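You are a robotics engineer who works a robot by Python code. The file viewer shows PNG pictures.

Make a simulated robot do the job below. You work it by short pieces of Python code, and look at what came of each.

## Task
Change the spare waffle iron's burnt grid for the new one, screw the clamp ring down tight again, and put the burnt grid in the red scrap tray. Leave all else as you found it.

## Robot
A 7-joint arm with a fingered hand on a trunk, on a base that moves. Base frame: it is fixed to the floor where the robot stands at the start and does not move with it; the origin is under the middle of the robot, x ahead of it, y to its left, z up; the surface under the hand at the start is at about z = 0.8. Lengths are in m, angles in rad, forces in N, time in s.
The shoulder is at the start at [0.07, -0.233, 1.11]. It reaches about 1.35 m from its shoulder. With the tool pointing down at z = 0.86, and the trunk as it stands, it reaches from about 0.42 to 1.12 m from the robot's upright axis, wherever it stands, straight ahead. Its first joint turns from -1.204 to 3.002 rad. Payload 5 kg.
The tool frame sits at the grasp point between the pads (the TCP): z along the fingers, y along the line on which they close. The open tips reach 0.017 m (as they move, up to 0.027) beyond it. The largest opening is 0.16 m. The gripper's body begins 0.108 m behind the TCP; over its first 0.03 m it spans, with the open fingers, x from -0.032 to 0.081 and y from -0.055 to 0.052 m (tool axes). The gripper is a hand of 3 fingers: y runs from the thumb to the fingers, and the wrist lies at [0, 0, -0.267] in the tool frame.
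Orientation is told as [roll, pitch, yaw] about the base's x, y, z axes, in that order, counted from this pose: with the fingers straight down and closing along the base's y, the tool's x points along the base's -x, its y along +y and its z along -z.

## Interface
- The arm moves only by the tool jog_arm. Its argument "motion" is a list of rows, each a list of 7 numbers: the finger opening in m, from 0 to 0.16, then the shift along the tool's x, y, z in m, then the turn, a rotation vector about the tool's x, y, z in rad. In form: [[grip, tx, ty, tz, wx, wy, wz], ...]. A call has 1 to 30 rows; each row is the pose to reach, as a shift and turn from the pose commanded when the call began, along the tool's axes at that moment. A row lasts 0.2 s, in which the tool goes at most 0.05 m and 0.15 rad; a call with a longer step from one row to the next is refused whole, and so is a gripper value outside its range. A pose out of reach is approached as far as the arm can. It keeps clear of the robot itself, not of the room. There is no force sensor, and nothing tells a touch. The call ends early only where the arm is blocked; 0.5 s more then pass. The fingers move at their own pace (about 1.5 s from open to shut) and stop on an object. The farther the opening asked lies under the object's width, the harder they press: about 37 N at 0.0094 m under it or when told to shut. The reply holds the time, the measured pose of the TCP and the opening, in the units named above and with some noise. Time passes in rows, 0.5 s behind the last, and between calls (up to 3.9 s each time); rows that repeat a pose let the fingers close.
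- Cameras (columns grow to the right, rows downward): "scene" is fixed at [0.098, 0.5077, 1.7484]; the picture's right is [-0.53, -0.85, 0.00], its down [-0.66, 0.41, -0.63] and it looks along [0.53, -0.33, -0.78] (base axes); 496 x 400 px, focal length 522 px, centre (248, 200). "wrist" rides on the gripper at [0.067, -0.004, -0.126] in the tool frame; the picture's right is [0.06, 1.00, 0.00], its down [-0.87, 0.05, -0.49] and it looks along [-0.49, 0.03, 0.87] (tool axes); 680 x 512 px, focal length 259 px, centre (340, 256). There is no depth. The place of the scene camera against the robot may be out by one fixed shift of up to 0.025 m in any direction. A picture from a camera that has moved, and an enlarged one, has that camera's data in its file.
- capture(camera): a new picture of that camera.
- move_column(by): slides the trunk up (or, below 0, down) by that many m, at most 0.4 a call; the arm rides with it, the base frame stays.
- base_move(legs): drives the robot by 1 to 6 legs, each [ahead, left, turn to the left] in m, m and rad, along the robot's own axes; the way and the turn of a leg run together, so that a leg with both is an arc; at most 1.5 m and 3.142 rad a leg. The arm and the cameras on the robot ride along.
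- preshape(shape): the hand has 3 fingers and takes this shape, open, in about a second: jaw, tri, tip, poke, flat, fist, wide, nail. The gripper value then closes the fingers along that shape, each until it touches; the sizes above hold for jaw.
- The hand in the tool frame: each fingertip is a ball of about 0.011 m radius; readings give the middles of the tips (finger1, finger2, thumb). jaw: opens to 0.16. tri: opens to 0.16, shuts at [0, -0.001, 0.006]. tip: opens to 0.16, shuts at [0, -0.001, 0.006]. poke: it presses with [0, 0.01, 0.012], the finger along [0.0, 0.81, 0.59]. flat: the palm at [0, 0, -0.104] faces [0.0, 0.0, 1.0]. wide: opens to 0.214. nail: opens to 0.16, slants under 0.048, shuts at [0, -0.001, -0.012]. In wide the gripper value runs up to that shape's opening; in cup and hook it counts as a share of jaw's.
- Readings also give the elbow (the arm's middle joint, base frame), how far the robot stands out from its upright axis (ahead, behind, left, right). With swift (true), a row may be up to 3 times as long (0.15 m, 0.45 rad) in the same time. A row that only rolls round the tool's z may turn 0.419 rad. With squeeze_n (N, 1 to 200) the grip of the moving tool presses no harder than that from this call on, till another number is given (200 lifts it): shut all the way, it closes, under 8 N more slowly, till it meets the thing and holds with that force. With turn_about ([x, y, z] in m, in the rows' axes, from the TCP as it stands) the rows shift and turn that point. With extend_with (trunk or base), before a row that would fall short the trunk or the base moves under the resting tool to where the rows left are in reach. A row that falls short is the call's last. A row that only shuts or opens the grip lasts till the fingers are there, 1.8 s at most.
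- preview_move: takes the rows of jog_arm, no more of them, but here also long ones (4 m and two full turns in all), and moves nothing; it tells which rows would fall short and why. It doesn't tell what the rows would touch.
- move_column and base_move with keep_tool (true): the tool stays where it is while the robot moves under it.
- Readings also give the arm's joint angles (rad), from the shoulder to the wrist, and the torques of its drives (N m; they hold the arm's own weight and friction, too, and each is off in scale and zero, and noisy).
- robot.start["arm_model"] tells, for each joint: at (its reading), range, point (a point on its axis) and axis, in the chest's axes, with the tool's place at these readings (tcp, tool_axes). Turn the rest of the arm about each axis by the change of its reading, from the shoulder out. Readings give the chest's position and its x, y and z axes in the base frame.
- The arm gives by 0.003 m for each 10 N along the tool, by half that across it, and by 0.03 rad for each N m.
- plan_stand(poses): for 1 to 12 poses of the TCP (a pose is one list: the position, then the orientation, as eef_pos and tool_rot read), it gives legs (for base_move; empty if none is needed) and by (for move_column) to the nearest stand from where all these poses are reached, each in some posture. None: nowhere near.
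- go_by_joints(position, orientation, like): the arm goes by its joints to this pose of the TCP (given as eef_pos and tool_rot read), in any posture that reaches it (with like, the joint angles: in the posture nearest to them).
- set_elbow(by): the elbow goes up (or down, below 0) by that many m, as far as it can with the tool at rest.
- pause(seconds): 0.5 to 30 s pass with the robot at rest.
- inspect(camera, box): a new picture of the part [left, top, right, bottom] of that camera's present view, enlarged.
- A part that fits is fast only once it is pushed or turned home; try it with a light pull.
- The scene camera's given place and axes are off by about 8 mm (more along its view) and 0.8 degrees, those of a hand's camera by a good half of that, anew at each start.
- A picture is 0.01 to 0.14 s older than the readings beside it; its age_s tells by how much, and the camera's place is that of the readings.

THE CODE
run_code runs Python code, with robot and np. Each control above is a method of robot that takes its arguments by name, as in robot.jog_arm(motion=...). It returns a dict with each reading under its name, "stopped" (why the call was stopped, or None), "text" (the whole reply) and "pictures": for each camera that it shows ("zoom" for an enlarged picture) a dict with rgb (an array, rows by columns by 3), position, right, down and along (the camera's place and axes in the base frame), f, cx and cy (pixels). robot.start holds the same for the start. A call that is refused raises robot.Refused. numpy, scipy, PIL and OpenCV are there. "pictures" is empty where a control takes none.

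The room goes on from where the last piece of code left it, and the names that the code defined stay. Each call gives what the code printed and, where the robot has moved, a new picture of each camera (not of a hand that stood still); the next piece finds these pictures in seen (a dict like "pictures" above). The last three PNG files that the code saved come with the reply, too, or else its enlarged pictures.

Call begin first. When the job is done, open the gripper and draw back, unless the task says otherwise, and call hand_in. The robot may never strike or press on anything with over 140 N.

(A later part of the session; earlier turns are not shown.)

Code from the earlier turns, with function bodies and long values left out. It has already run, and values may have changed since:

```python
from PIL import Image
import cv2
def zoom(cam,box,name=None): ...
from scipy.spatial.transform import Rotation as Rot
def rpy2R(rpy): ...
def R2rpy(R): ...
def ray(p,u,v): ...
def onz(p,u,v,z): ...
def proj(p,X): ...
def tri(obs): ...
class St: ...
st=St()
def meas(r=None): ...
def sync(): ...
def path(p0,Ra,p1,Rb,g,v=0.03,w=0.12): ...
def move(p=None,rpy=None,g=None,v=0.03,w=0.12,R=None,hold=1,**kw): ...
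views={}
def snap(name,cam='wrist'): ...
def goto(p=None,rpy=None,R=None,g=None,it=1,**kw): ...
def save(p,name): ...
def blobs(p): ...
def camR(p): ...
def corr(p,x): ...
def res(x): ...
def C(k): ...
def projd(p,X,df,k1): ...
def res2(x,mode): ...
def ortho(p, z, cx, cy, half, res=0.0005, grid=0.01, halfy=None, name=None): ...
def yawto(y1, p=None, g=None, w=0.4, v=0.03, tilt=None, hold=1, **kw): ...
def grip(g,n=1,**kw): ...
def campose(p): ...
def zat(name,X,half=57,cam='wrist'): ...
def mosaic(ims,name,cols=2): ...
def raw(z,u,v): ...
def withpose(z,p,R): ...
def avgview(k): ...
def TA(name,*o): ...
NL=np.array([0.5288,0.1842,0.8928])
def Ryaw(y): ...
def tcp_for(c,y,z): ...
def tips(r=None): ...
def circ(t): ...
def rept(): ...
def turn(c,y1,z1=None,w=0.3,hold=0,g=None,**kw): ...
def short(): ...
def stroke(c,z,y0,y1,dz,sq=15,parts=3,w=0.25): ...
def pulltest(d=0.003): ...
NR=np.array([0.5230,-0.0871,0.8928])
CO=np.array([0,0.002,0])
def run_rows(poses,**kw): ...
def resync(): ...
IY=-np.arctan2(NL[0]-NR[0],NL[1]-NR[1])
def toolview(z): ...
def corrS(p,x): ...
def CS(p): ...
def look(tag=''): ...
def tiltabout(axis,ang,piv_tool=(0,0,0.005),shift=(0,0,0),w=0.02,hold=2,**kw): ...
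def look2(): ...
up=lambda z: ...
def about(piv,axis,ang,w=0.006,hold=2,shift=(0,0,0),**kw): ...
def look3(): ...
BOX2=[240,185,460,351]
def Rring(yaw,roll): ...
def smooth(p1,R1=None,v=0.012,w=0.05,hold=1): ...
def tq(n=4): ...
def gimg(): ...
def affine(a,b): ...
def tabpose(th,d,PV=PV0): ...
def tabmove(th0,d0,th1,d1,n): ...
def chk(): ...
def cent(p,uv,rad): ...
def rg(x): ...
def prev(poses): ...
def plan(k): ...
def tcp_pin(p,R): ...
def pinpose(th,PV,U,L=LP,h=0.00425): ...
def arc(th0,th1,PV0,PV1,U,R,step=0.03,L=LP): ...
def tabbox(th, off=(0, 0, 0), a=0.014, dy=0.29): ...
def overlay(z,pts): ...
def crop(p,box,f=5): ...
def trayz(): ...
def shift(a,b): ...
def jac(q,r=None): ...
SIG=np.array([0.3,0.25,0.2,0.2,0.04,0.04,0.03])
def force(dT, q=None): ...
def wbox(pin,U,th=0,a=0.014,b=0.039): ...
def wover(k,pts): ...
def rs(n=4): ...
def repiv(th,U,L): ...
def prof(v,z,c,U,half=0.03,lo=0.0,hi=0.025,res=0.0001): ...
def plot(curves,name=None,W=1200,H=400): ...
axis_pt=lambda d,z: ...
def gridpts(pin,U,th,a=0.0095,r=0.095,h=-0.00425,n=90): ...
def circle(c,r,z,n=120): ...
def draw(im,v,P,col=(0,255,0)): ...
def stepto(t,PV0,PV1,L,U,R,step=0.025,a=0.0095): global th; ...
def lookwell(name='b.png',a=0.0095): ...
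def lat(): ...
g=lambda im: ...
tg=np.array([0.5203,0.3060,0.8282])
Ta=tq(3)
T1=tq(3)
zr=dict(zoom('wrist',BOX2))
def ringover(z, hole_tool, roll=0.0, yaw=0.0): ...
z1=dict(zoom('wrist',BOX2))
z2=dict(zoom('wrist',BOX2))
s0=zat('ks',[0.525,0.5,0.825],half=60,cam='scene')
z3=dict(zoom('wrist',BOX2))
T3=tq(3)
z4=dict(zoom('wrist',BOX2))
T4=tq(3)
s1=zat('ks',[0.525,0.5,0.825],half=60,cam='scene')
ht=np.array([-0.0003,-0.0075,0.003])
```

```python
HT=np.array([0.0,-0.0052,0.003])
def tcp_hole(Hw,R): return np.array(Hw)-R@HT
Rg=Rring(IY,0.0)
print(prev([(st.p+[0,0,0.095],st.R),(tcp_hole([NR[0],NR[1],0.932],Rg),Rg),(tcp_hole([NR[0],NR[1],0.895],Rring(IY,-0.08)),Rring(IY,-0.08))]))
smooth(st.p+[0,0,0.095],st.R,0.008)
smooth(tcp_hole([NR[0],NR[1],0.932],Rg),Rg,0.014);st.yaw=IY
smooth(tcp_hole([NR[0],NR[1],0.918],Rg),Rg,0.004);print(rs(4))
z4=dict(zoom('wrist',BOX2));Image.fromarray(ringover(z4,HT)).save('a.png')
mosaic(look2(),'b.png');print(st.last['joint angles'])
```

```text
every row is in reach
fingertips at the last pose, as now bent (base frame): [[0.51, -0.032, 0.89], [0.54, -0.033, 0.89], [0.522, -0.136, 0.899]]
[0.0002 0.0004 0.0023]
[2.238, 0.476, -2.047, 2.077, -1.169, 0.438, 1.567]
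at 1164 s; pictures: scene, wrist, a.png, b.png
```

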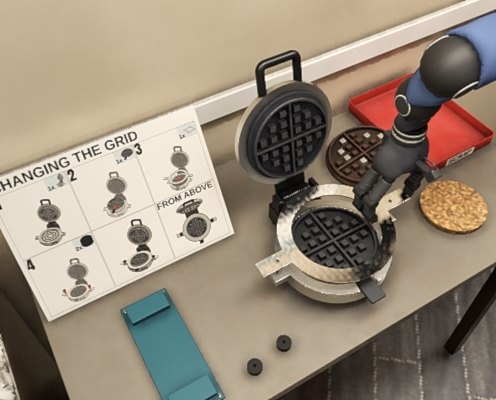

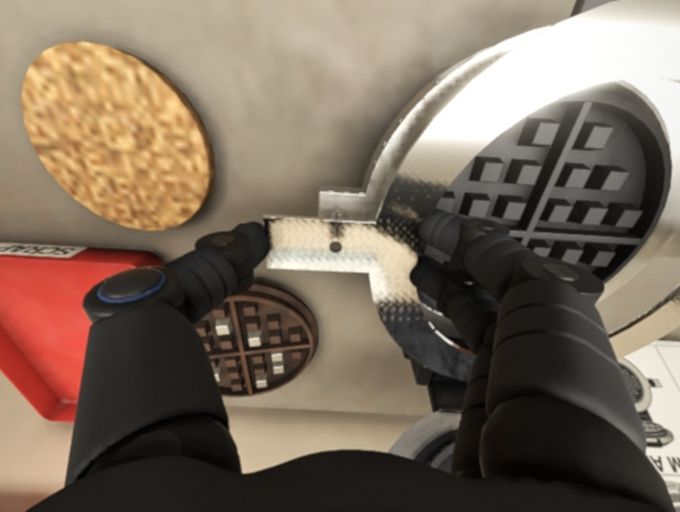

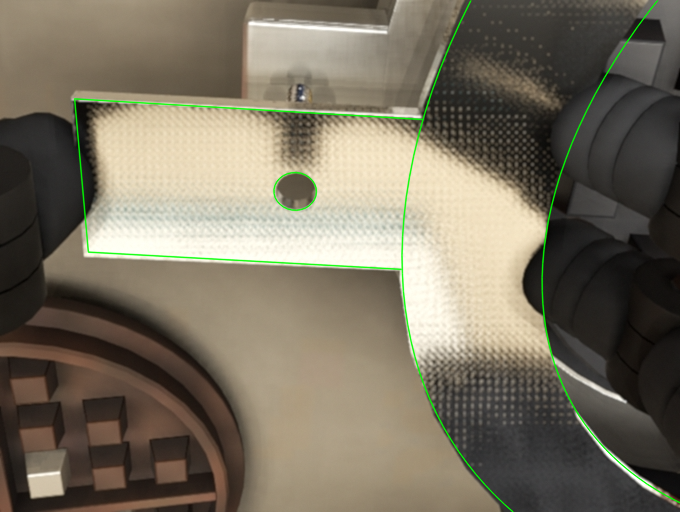

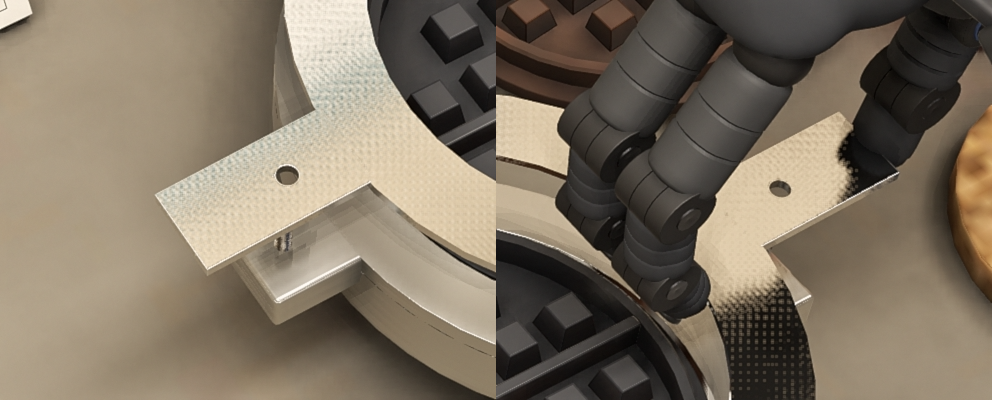

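```python
BF=None
def boxat(X,half):
    p=robot.capture(camera='scene')['pictures']['scene'];uv=proj(p,X);hy=half*400/496
    return [int(round(uv[0]-half)),int(round(uv[1]-hy)),int(round(uv[0]+half)),int(round(uv[1]+hy))]
BF=boxat([NL[0],NL[1],0.89],41);BN=boxat([NR[0],NR[1],0.89],41);print(BF,BN)
RING=dict(roll=0.0,yaw=0.0)
def holes():
    Q=Rot.from_euler('xz',[RING['roll'],RING['yaw']]).as_matrix()
    return st.p+st.R@HT, st.p+st.R@(HT+Q@np.array([0,0.2716,0]))
def two(name='b.png',mark=True,f=3,w=110):
    out=[];raw=[]
    hn,hf=holes()
    for B,S,Hh in ((BF,NL,hf),(BN,NR,hn)):
        z=zoom('scene',B);v=CS(z);raw.append(z)
        c=proj(v,np.array([S[0],S[1],0.89]));x0,y0=int(c[0])-w,int(c[1])-w
        im=cv2.resize(z['rgb'][y0:y0+2*w,x0:x0+2*w],None,fx=f,fy=f,interpolation=cv2.INTER_CUBIC)
        if mark:
            for P,col in ((circle(S,0.003,0.89,30),(255,0,0)),(circle(Hh,0.004,Hh[2],30),(0,200,0))):
                uv=(proj(v,P)-[x0,y0])*f-0.5;cv2.polylines(im,[np.round(uv*8).astype(np.int32)],False,col,1,cv2.LINE_AA,3)
        out.append(im)
    if name: mosaic(out,name)
    return out
o1=two(None)
smooth(st.p+[0,0,0.03],st.R,0.005);o2=two(None)
smooth(st.p-[0,0,0.03],st.R,0.005)
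mosaic(o1+o2,'a.png')
```

```text
[232, 229, 314, 296] [342, 173, 424, 239]
at 1169 s; pictures: scene, wrist, a.png
```

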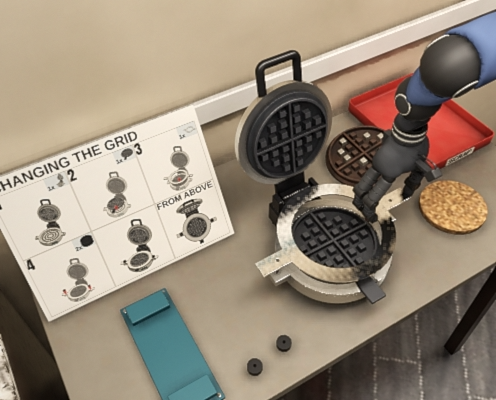

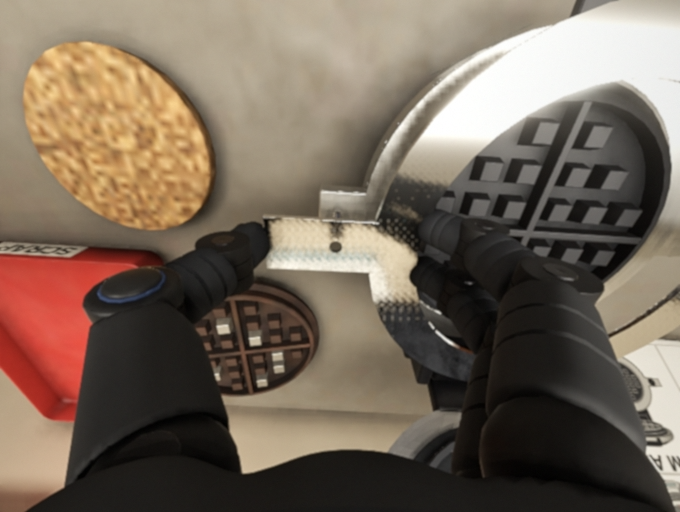

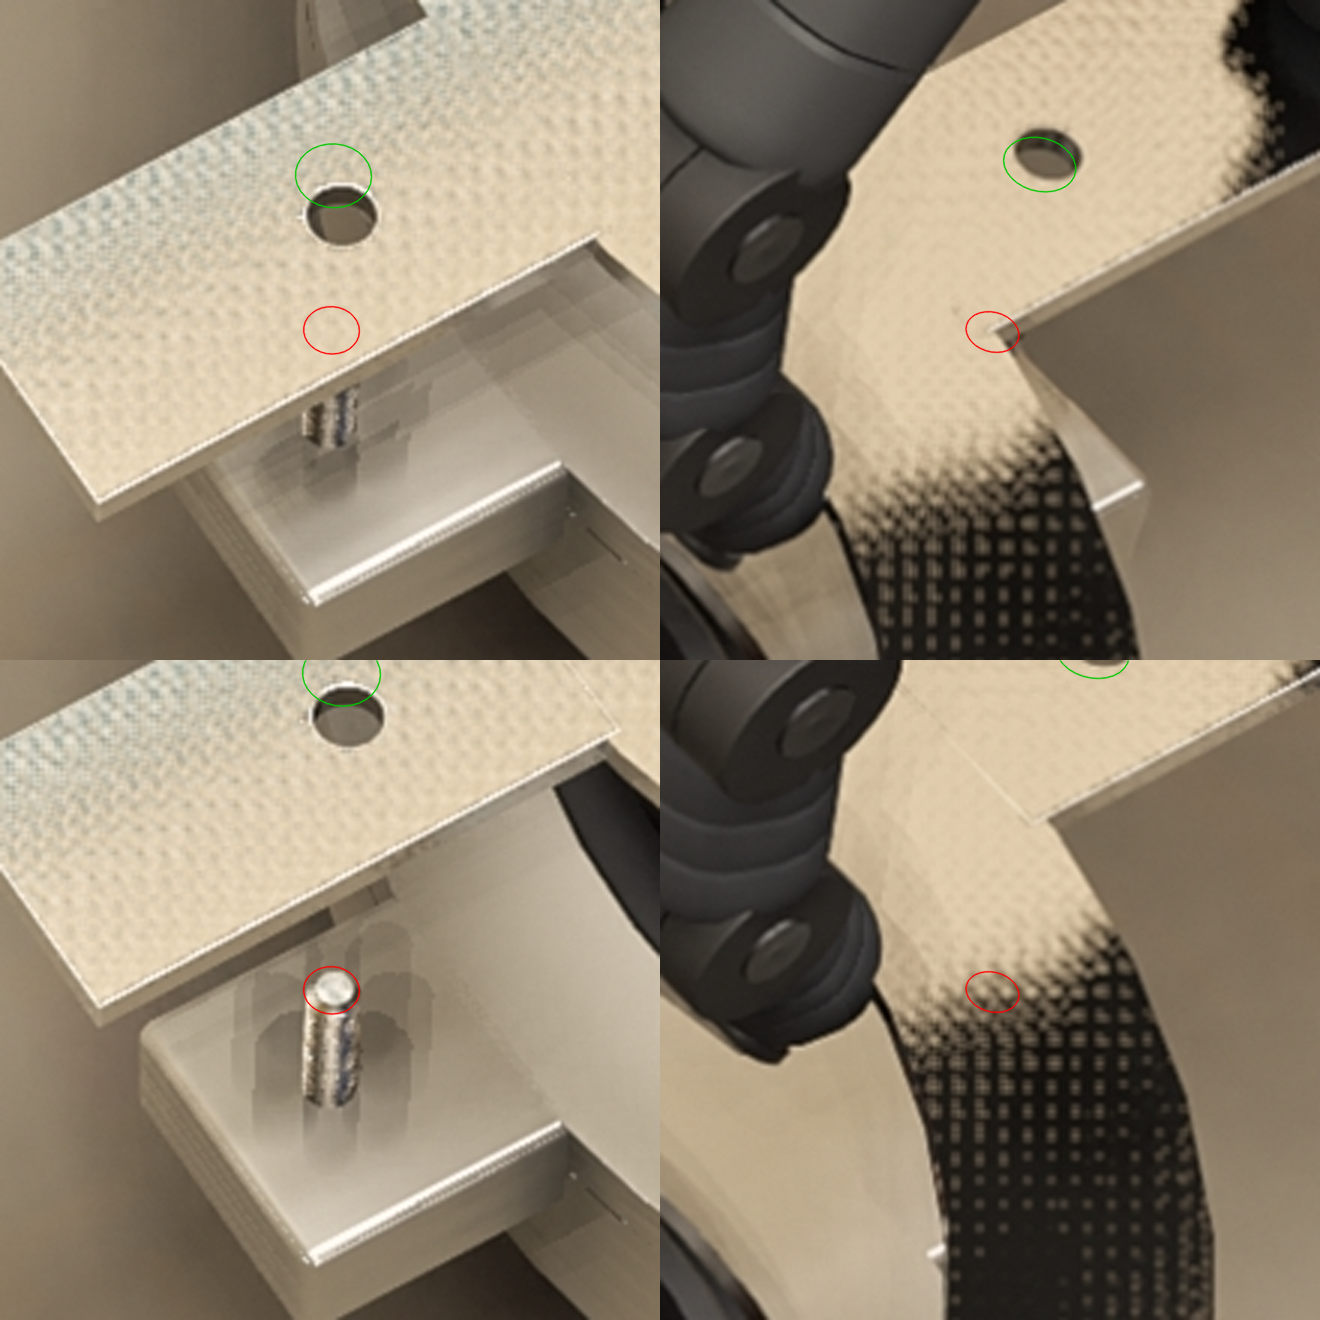

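```python
print(st.last['tool_rot'],rs(4))
RING['roll']=0.027  # tool z is down: the far end sags
Rg=Rring(IY-0.002,-0.02)
move(tcp_hole([NR[0],NR[1]+0.0005,0.911],Rg),R=Rg,v=0.003,w=0.01,hold=2);print(rs(4),holes())
T0=tq(4);o=two(None)
def wrench_at(dT,P):
    J,tc=jac(st.last['joint angles']);r_=np.array(P)-st.p
    Jp=J[:,:3]+np.cross(J[:,3:],r_)
    return np.linalg.lstsq(-Jp/SIG[:,None],np.array(dT)/SIG,rcond=None)[0]
for i in range(2):
    move(st.p-[0,0,0.0015],v=0.0015,hold=2);print(holes()[1],wrench_at(tq(3)-T0,holes()[1]))
mosaic(o+two(None),'a.png')
```

```text
[-0.007, 0.0, -0.021] [-0.     -0.0016  0.0004]
[ 0.0002  0.0001 -0.0013] (array([ 0.5232, -0.0865,  0.9097]), array([0.5295, 0.1848, 0.8969]))
[0.5295 0.1848 0.8954] [ 0.0061 -0.0599  0.2242]
[0.5295 0.1848 0.8939] [-0.0343 -0.0662  0.1953]
at 1181 s; pictures: scene, wrist, a.png
```

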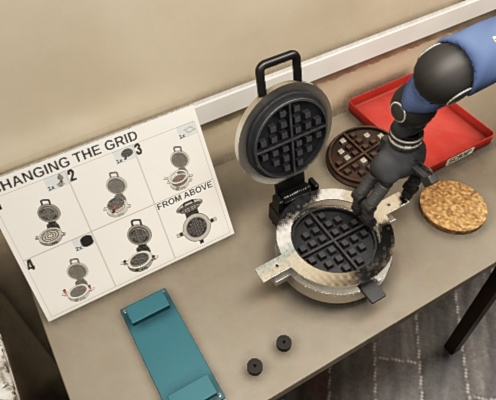

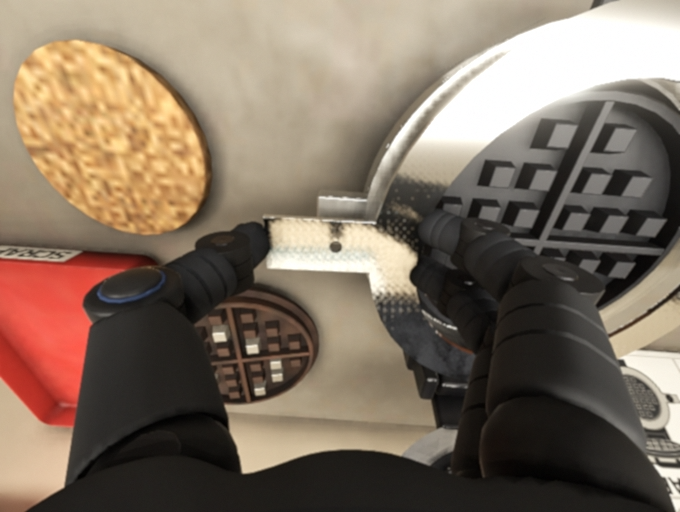

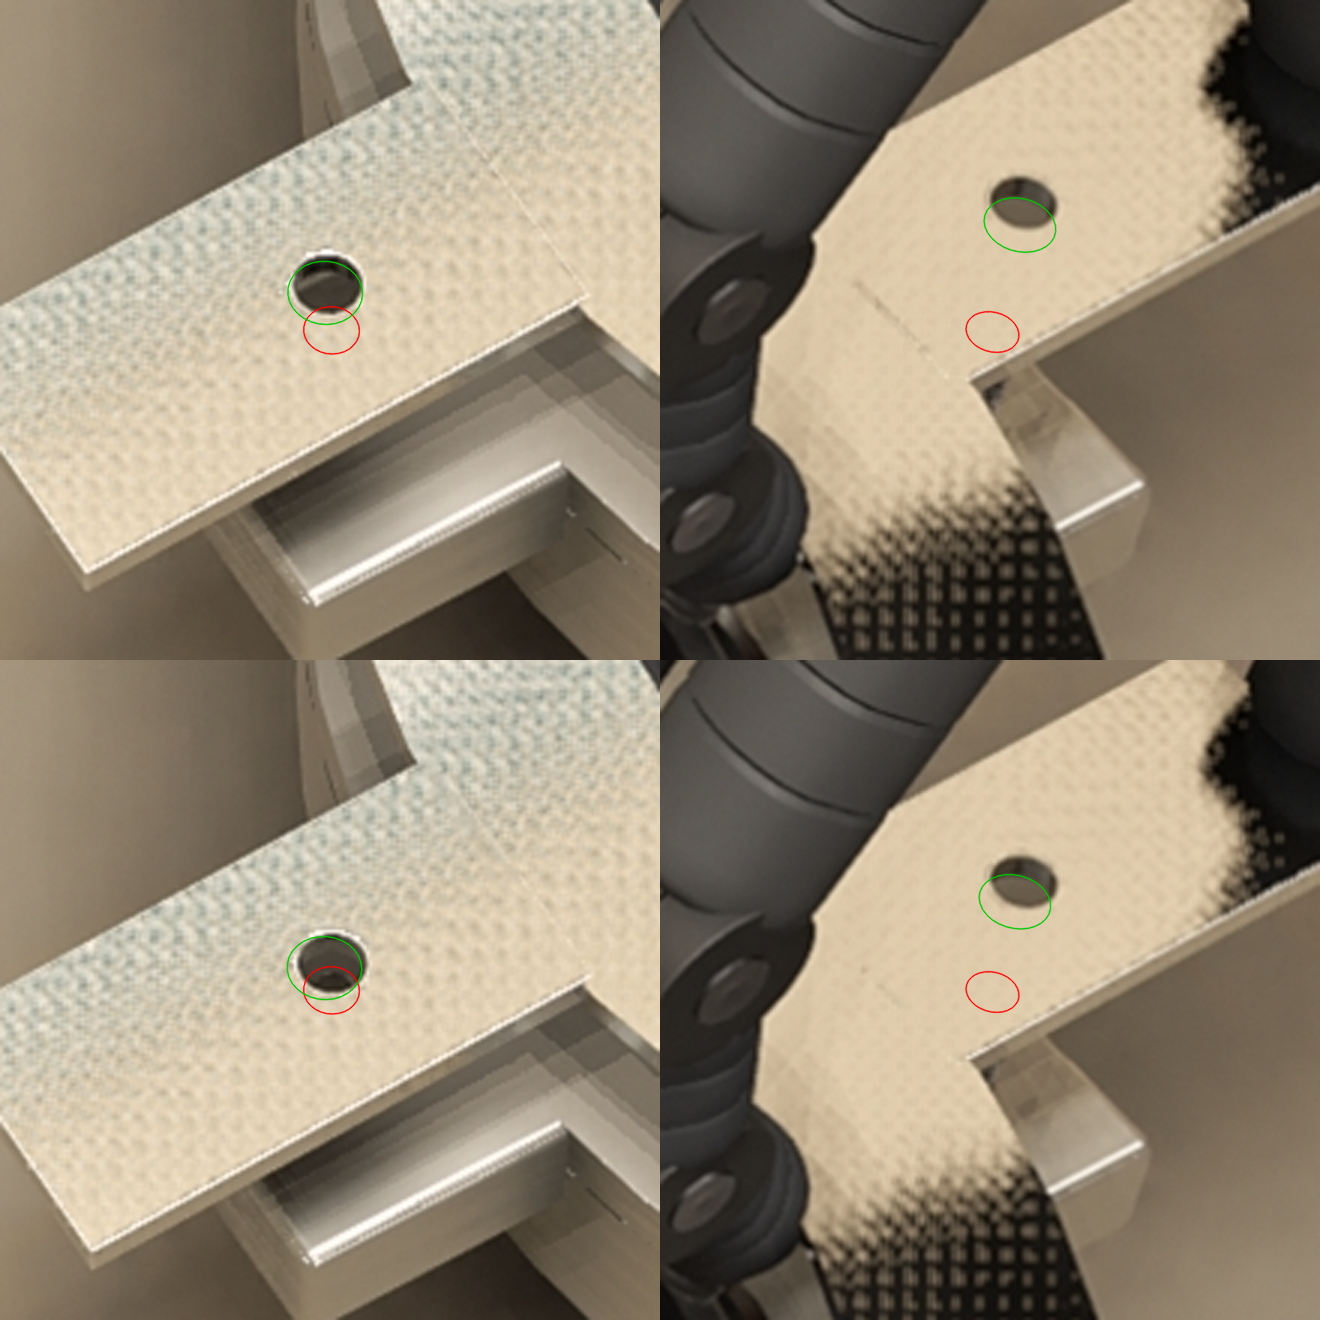

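```python
o=[]
for i in range(4):
    move(st.p-[0,0,0.0015],v=0.0015,hold=2);F=wrench_at(tq(3)-T0,holes()[1]);print(holes()[1],F)
    if i==1: o=two(None)
    if np.linalg.norm(F)>0.8: break
mosaic(o+two(None),'a.png')
Image.fromarray(ringover(dict(zoom('wrist',BOX2)),HT)).save('b.png')
```

```text
[0.5295 0.1848 0.8924] [-0.0337  0.0773 -0.1815]
[0.5295 0.1848 0.8909] [-0.0442  0.0566 -0.1946]
[0.5295 0.1848 0.8894] [-0.023  -0.447   0.2945]
[0.5295 0.1848 0.8879] [-0.1017 -2.8976  0.2534]
at 1190 s; pictures: scene, wrist, a.png, b.png
```

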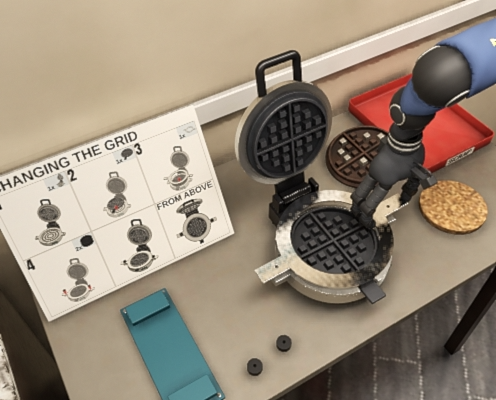

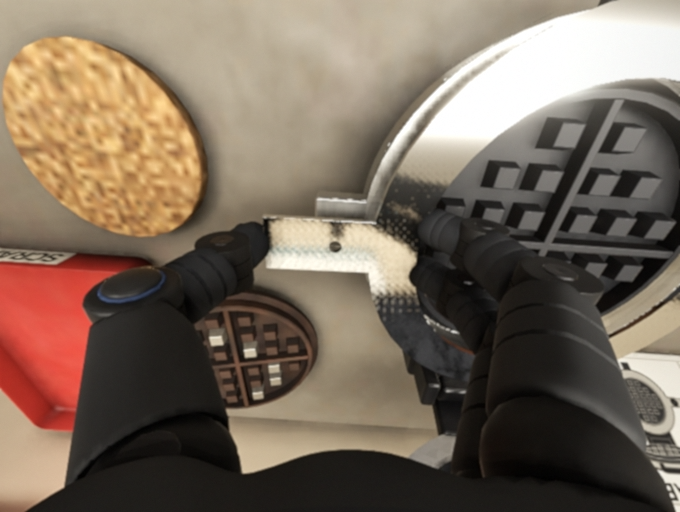

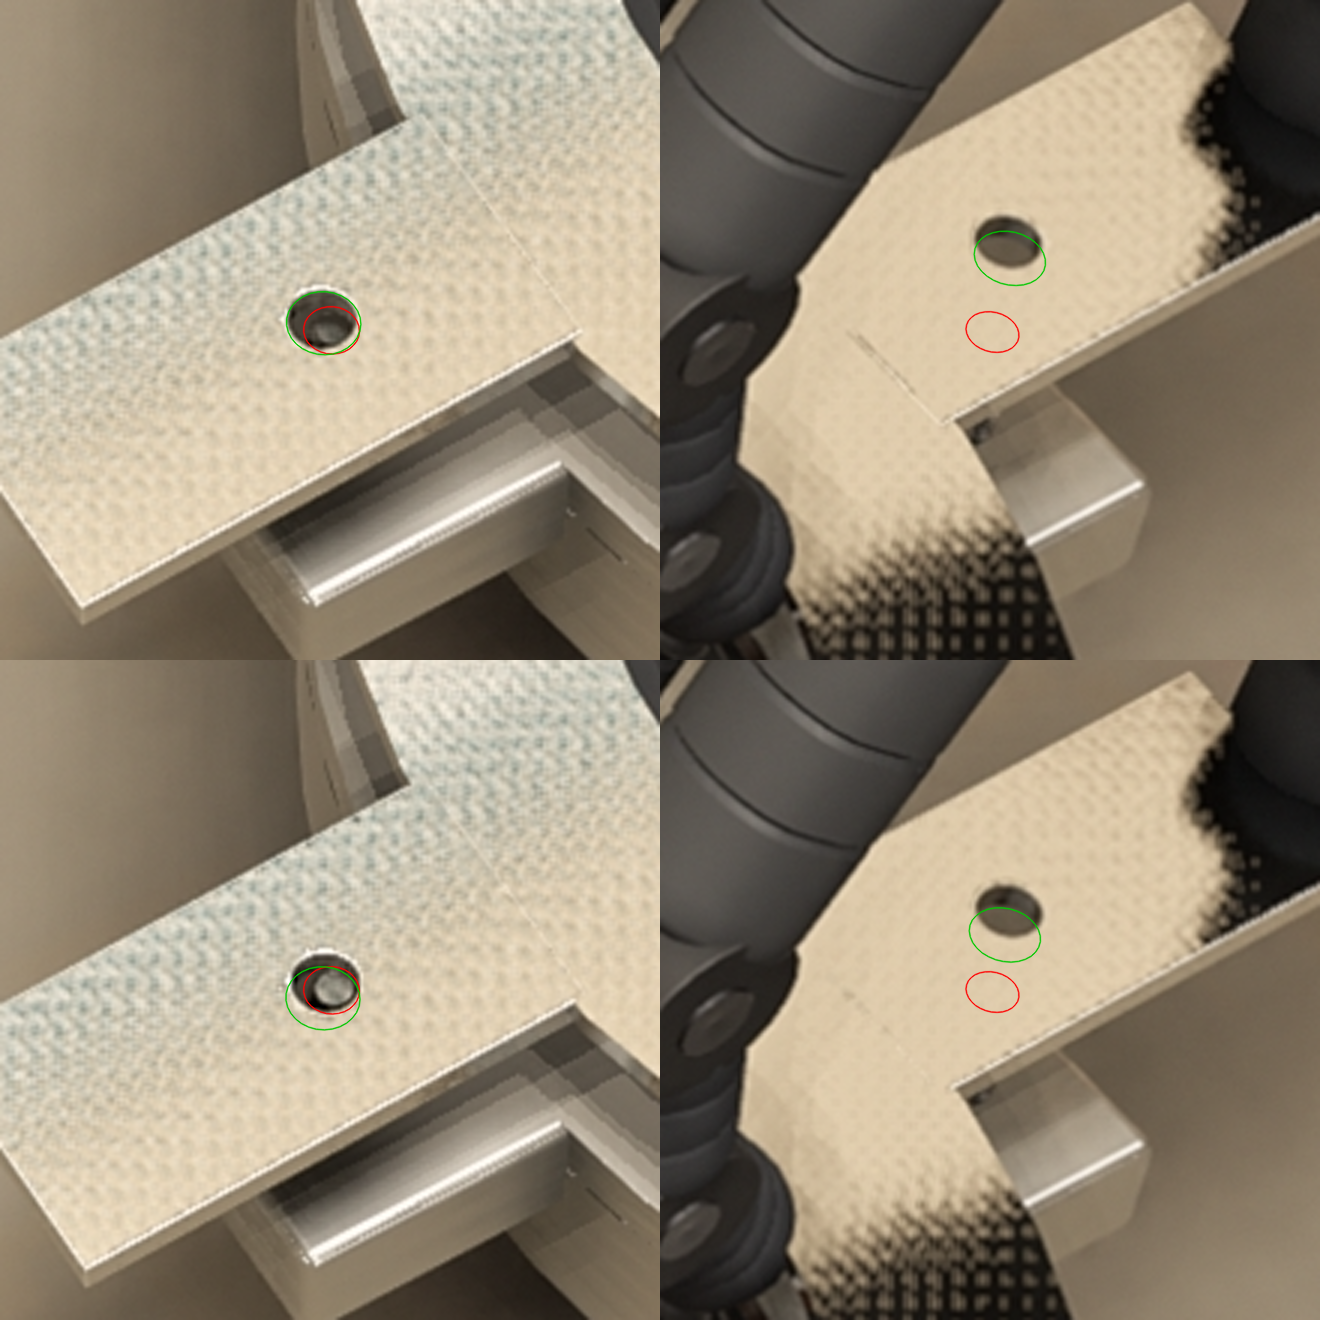

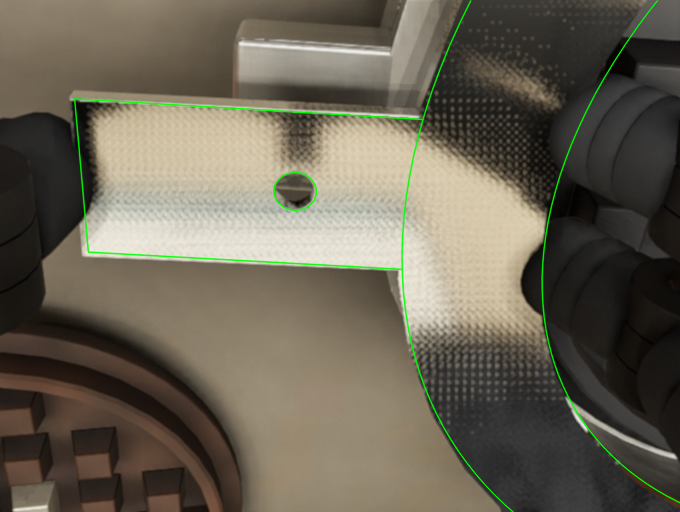

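```python
move(st.p+[0,-0.0006,0],v=0.0015,hold=2);print(wrench_at(tq(3)-T0,holes()[1]))
for i in range(3):
    about(holes()[0],[1,0,0],-0.011,w=0.004);F=wrench_at(tq(3)-T0,holes()[1]);print(holes(),F)
    if np.linalg.norm(F)>3: break
two('a.png')
zz=zat('nh',[NR[0],NR[1],0.895],half=57);vv=avgview('nh')
im=draw(zz['rgb'],vv,circle(NR,0.003,0.89,30),(255,0,0));im=draw(im,vv,circle(NR,0.003,0.870,30),(255,0,0));Image.fromarray(im).save('b.png')
```

```text
[-0.2268 -2.3716  0.0985]
(array([ 0.5232, -0.0871,  0.9007]), array([0.5295, 0.184 , 0.885 ])) [ 0.0937 -0.1973  0.4626]
(array([ 0.5232, -0.0871,  0.9007]), array([0.5295, 0.1838, 0.882 ])) [-0.0797  0.6191 -0.5759]
(array([ 0.5232, -0.0871,  0.9007]), array([0.5295, 0.1836, 0.879 ])) [ 0.0173  0.6829 -0.2811]
at 1200 s; pictures: scene, wrist, a.png, b.png
```

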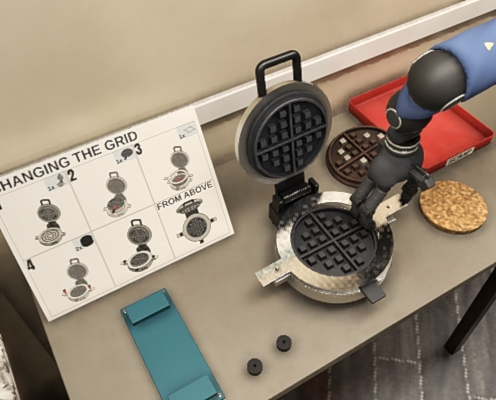

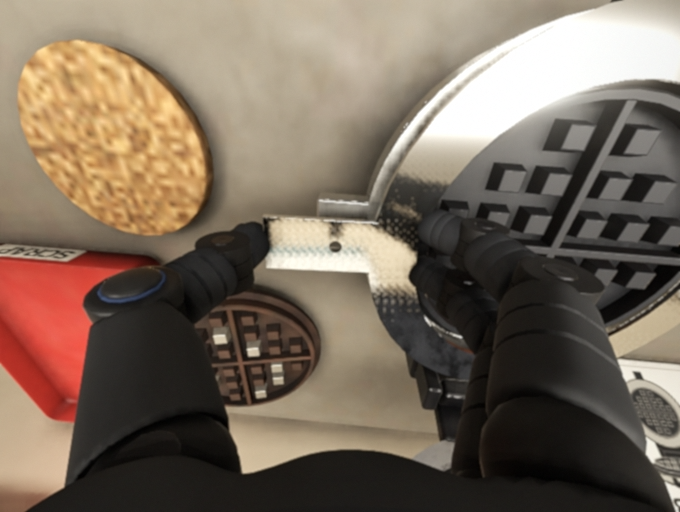

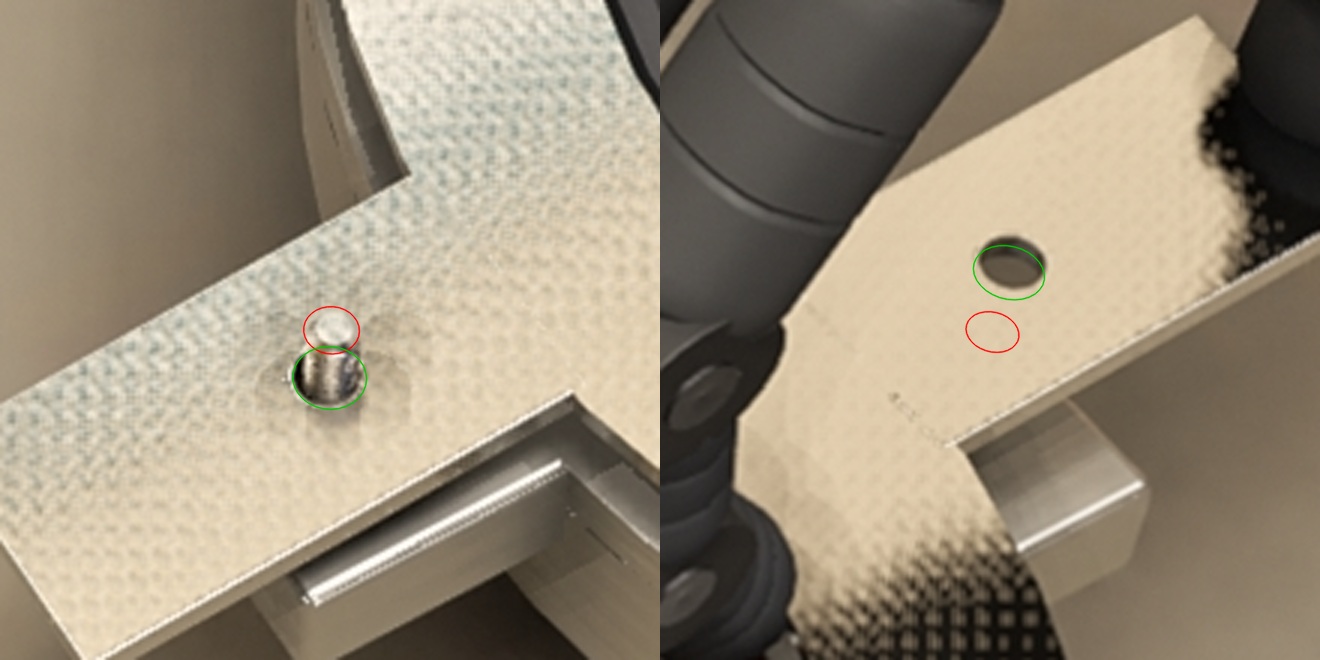

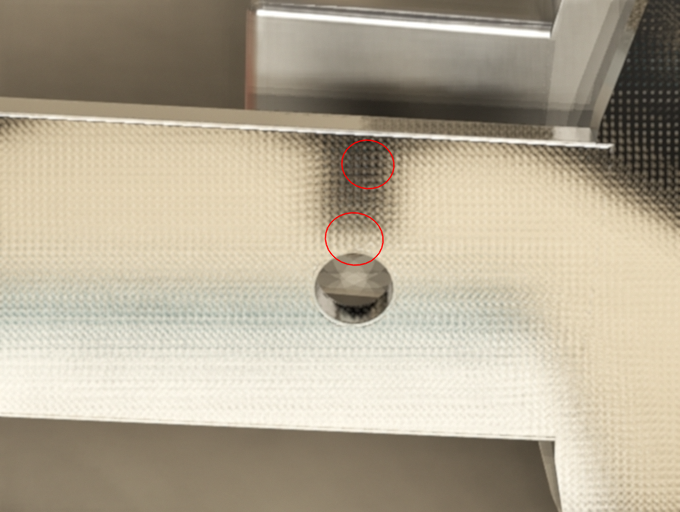

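```python
T0=tq(4);ims=[]
for i in range(7):
    about(holes()[1],[1,0,0],0.0055,w=0.003);F=force(tq(3)-T0);print(holes()[0],F,np.array(st.last['eef_pos'])-st.p)
    if np.linalg.norm(F)>2.5: break
two('a.png')
zz=zat('nh',[NR[0],NR[1],0.895],half=57);vv=avgview('nh')
im=draw(zz['rgb'],vv,circle(NR,0.003,0.89,30),(255,0,0));mosaic([im,zz['rgb']],'b.png')
```

```text
[ 0.5232 -0.0872  0.8992] [ 0.3211 -0.108  -0.2688] [-0.0005  0.0005  0.0019]
[ 0.5232 -0.0873  0.8977] [-0.1255  0.9163  2.9142] [0.     0.0012 0.0016]
at 1207 s; pictures: scene, wrist, a.png, b.png
```

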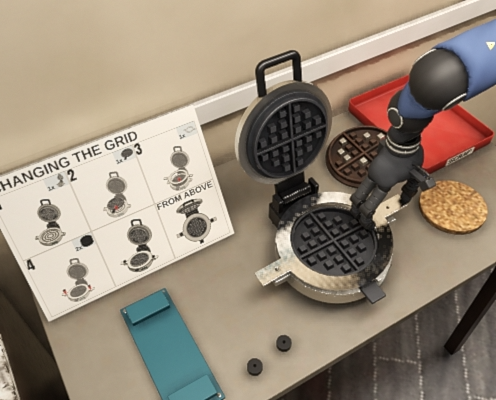

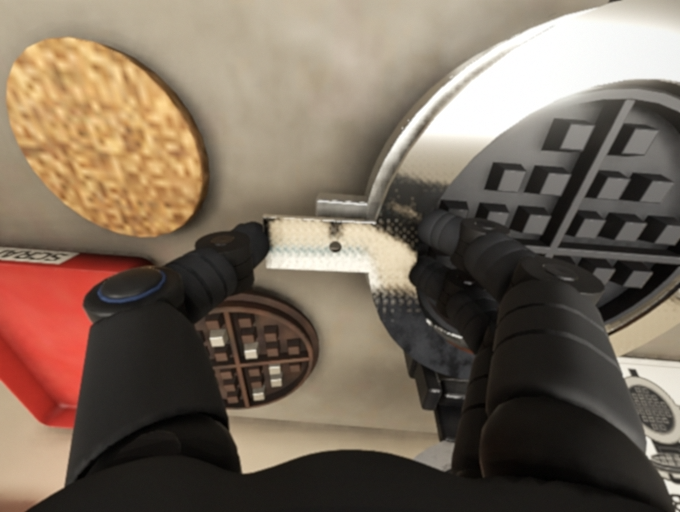

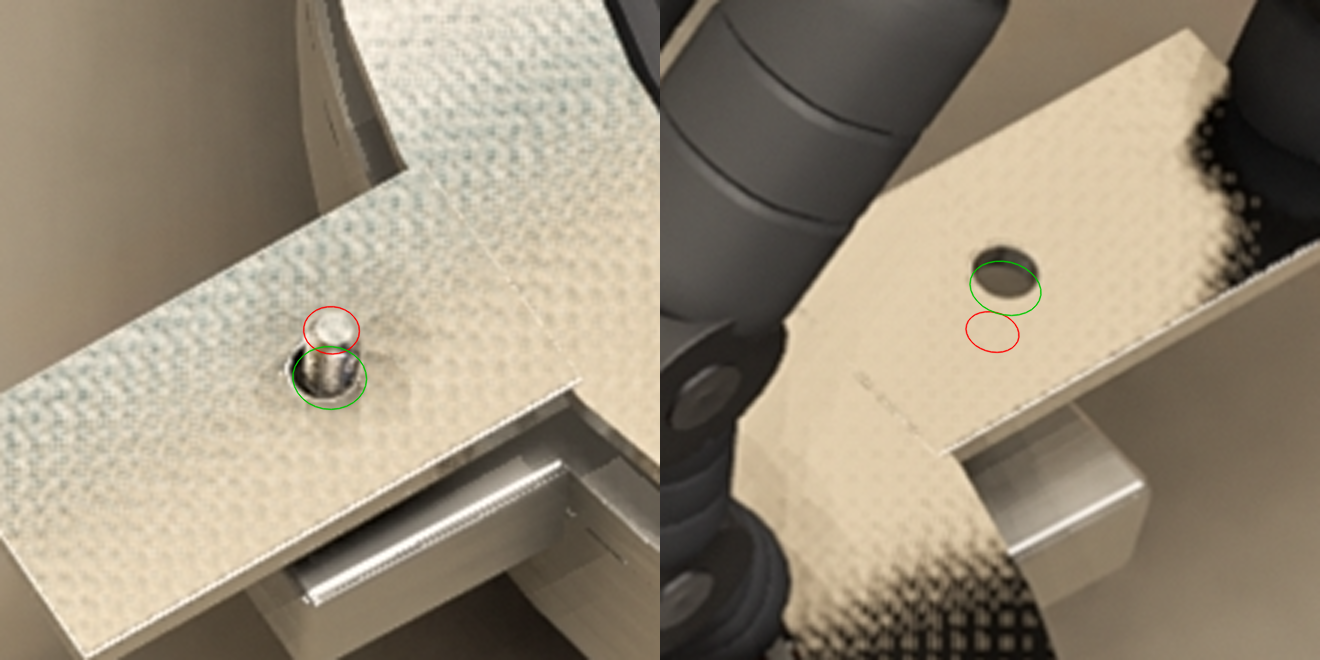

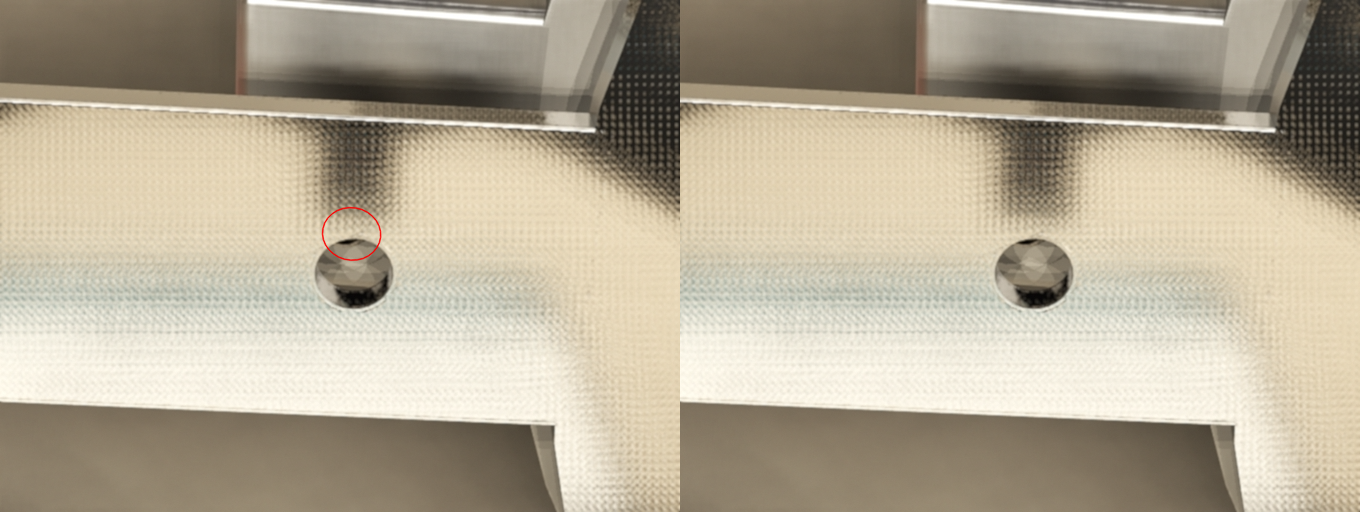

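```python
move(st.p+[-0.0003,0,0.0008],v=0.001,hold=2)
grip(0.0,3,squeeze_n=7);o=two(None);z1=zat('nh',[NR[0],NR[1],0.895],half=57)
grip(0.095,3);o+=two(None);z2=zat('nh',[NR[0],NR[1],0.895],half=57)
mosaic(o,'a.png');mosaic([z1,z2],'b.png');short()
```

```text
yaw -0.02 meas -0.026 dp [-0.4     1.4599  0.3948] open 0.0943 tq [46.34, -3.97, 14.43, -5.43, 0.16, -0.19, -0.67] circ [-0.0548 -0.0392] tipz [6.3 7.1 5. ] None
at 1210 s; pictures: scene, wrist, a.png, b.png
```

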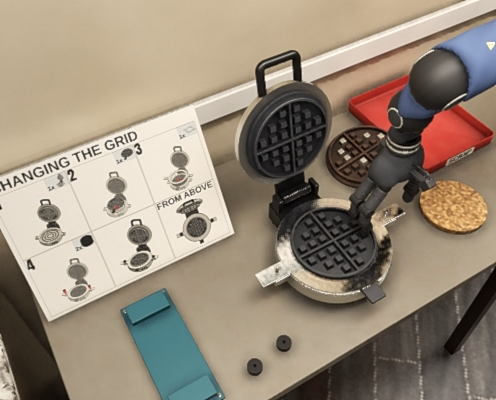

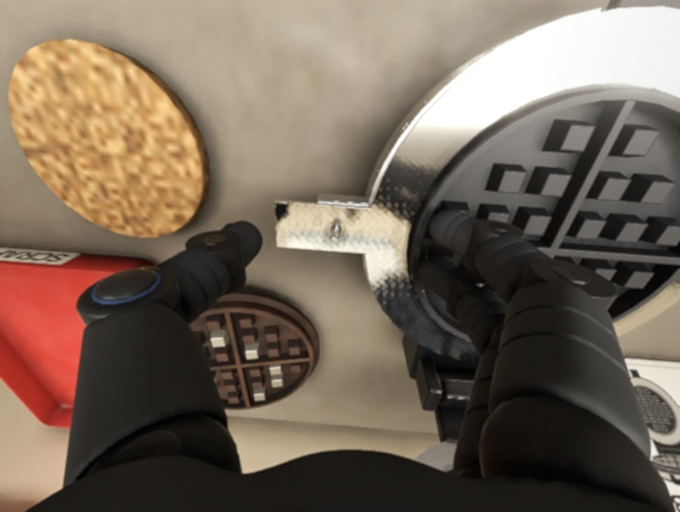

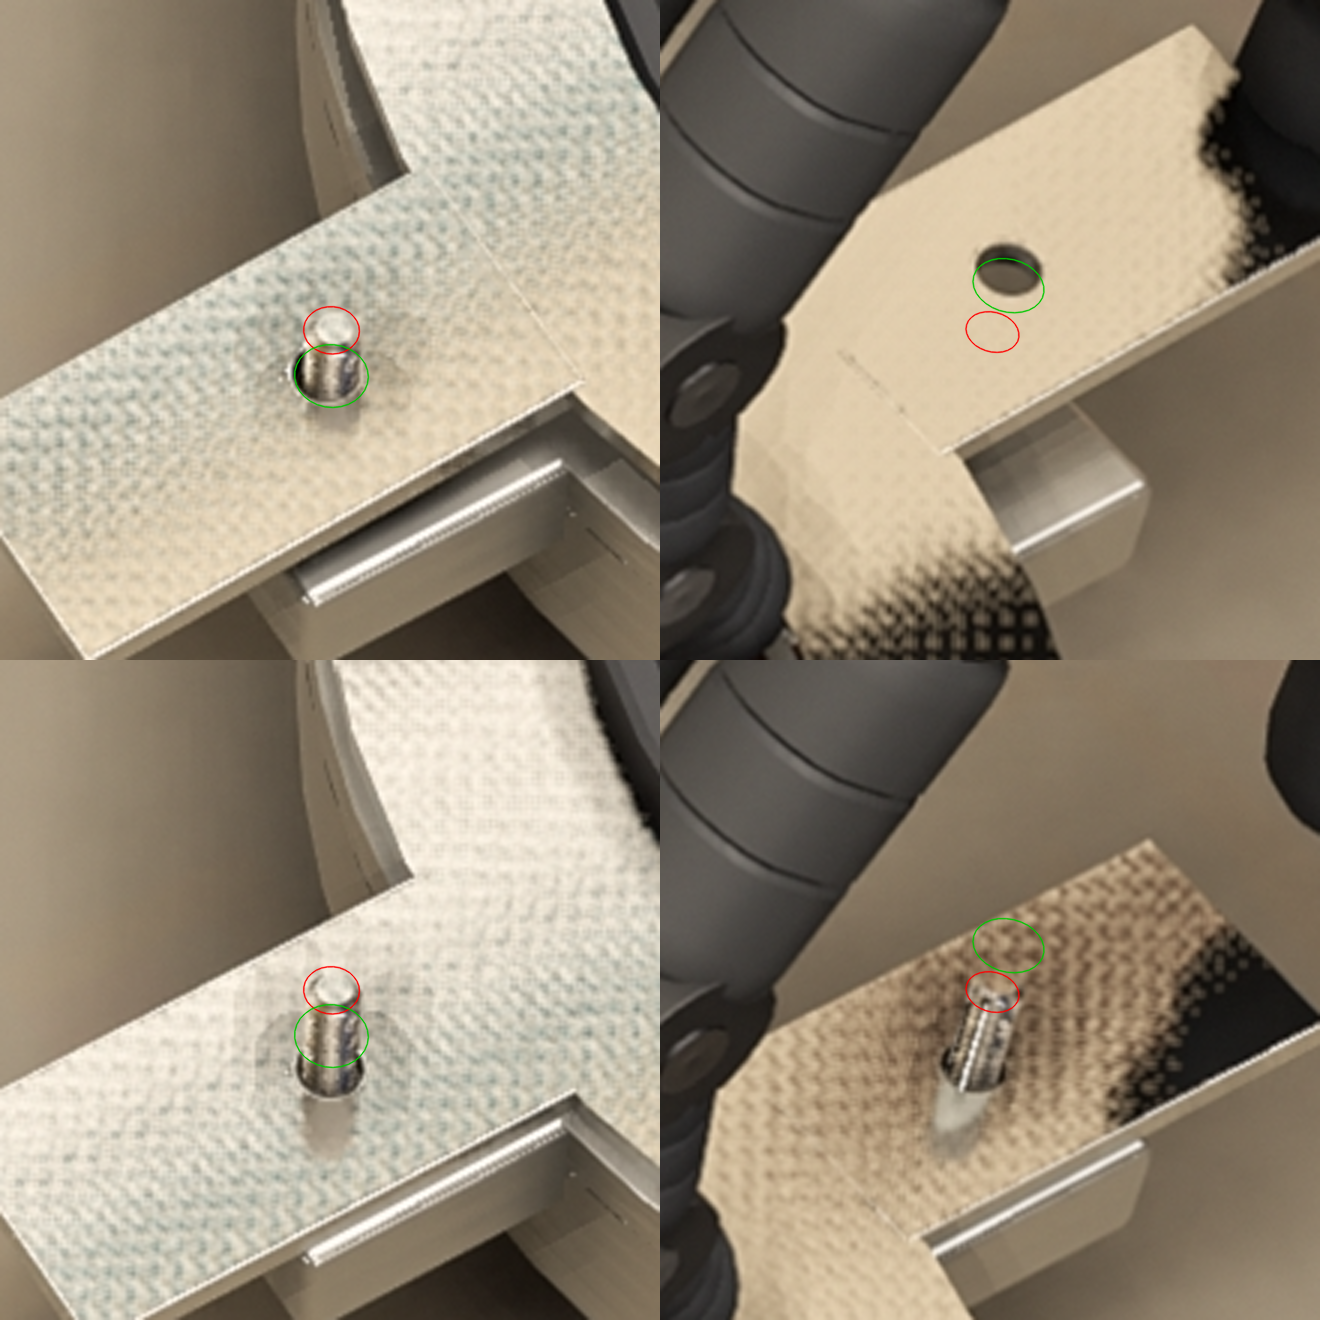

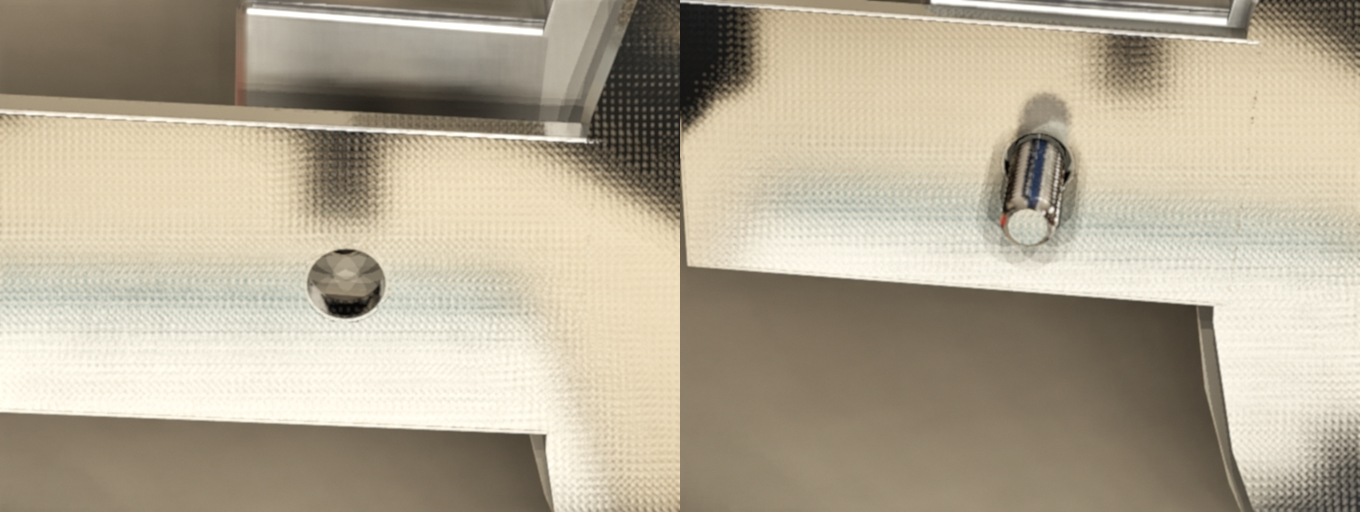

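```python
move(st.p+[0,0,0.05],v=0.012)
move([0.45,0.2,0.99],R=Ryaw(0),g=0.05,v=0.035);st.yaw=0.0
move([0.4213,0.238,0.90],v=0.03,hold=2)
zs=zat('ks',[0.526,0.03,0.875],half=75,cam='scene');Image.fromarray(cv2.resize(zs['rgb'],None,fx=2,fy=2,interpolation=cv2.INTER_CUBIC)).save('b.png')
print(st.last['joint angles'],CO)
zat('nu0',[0.4213,0.238,0.8195],half=57);save(views['nu0'],'a.png')
```

```text
[2.15, -0.051, -1.826, 1.895, -1.114, 0.454, 1.981] [0.    0.002 0.   ]
at 1216 s; pictures: scene, wrist, b.png, a.png
```

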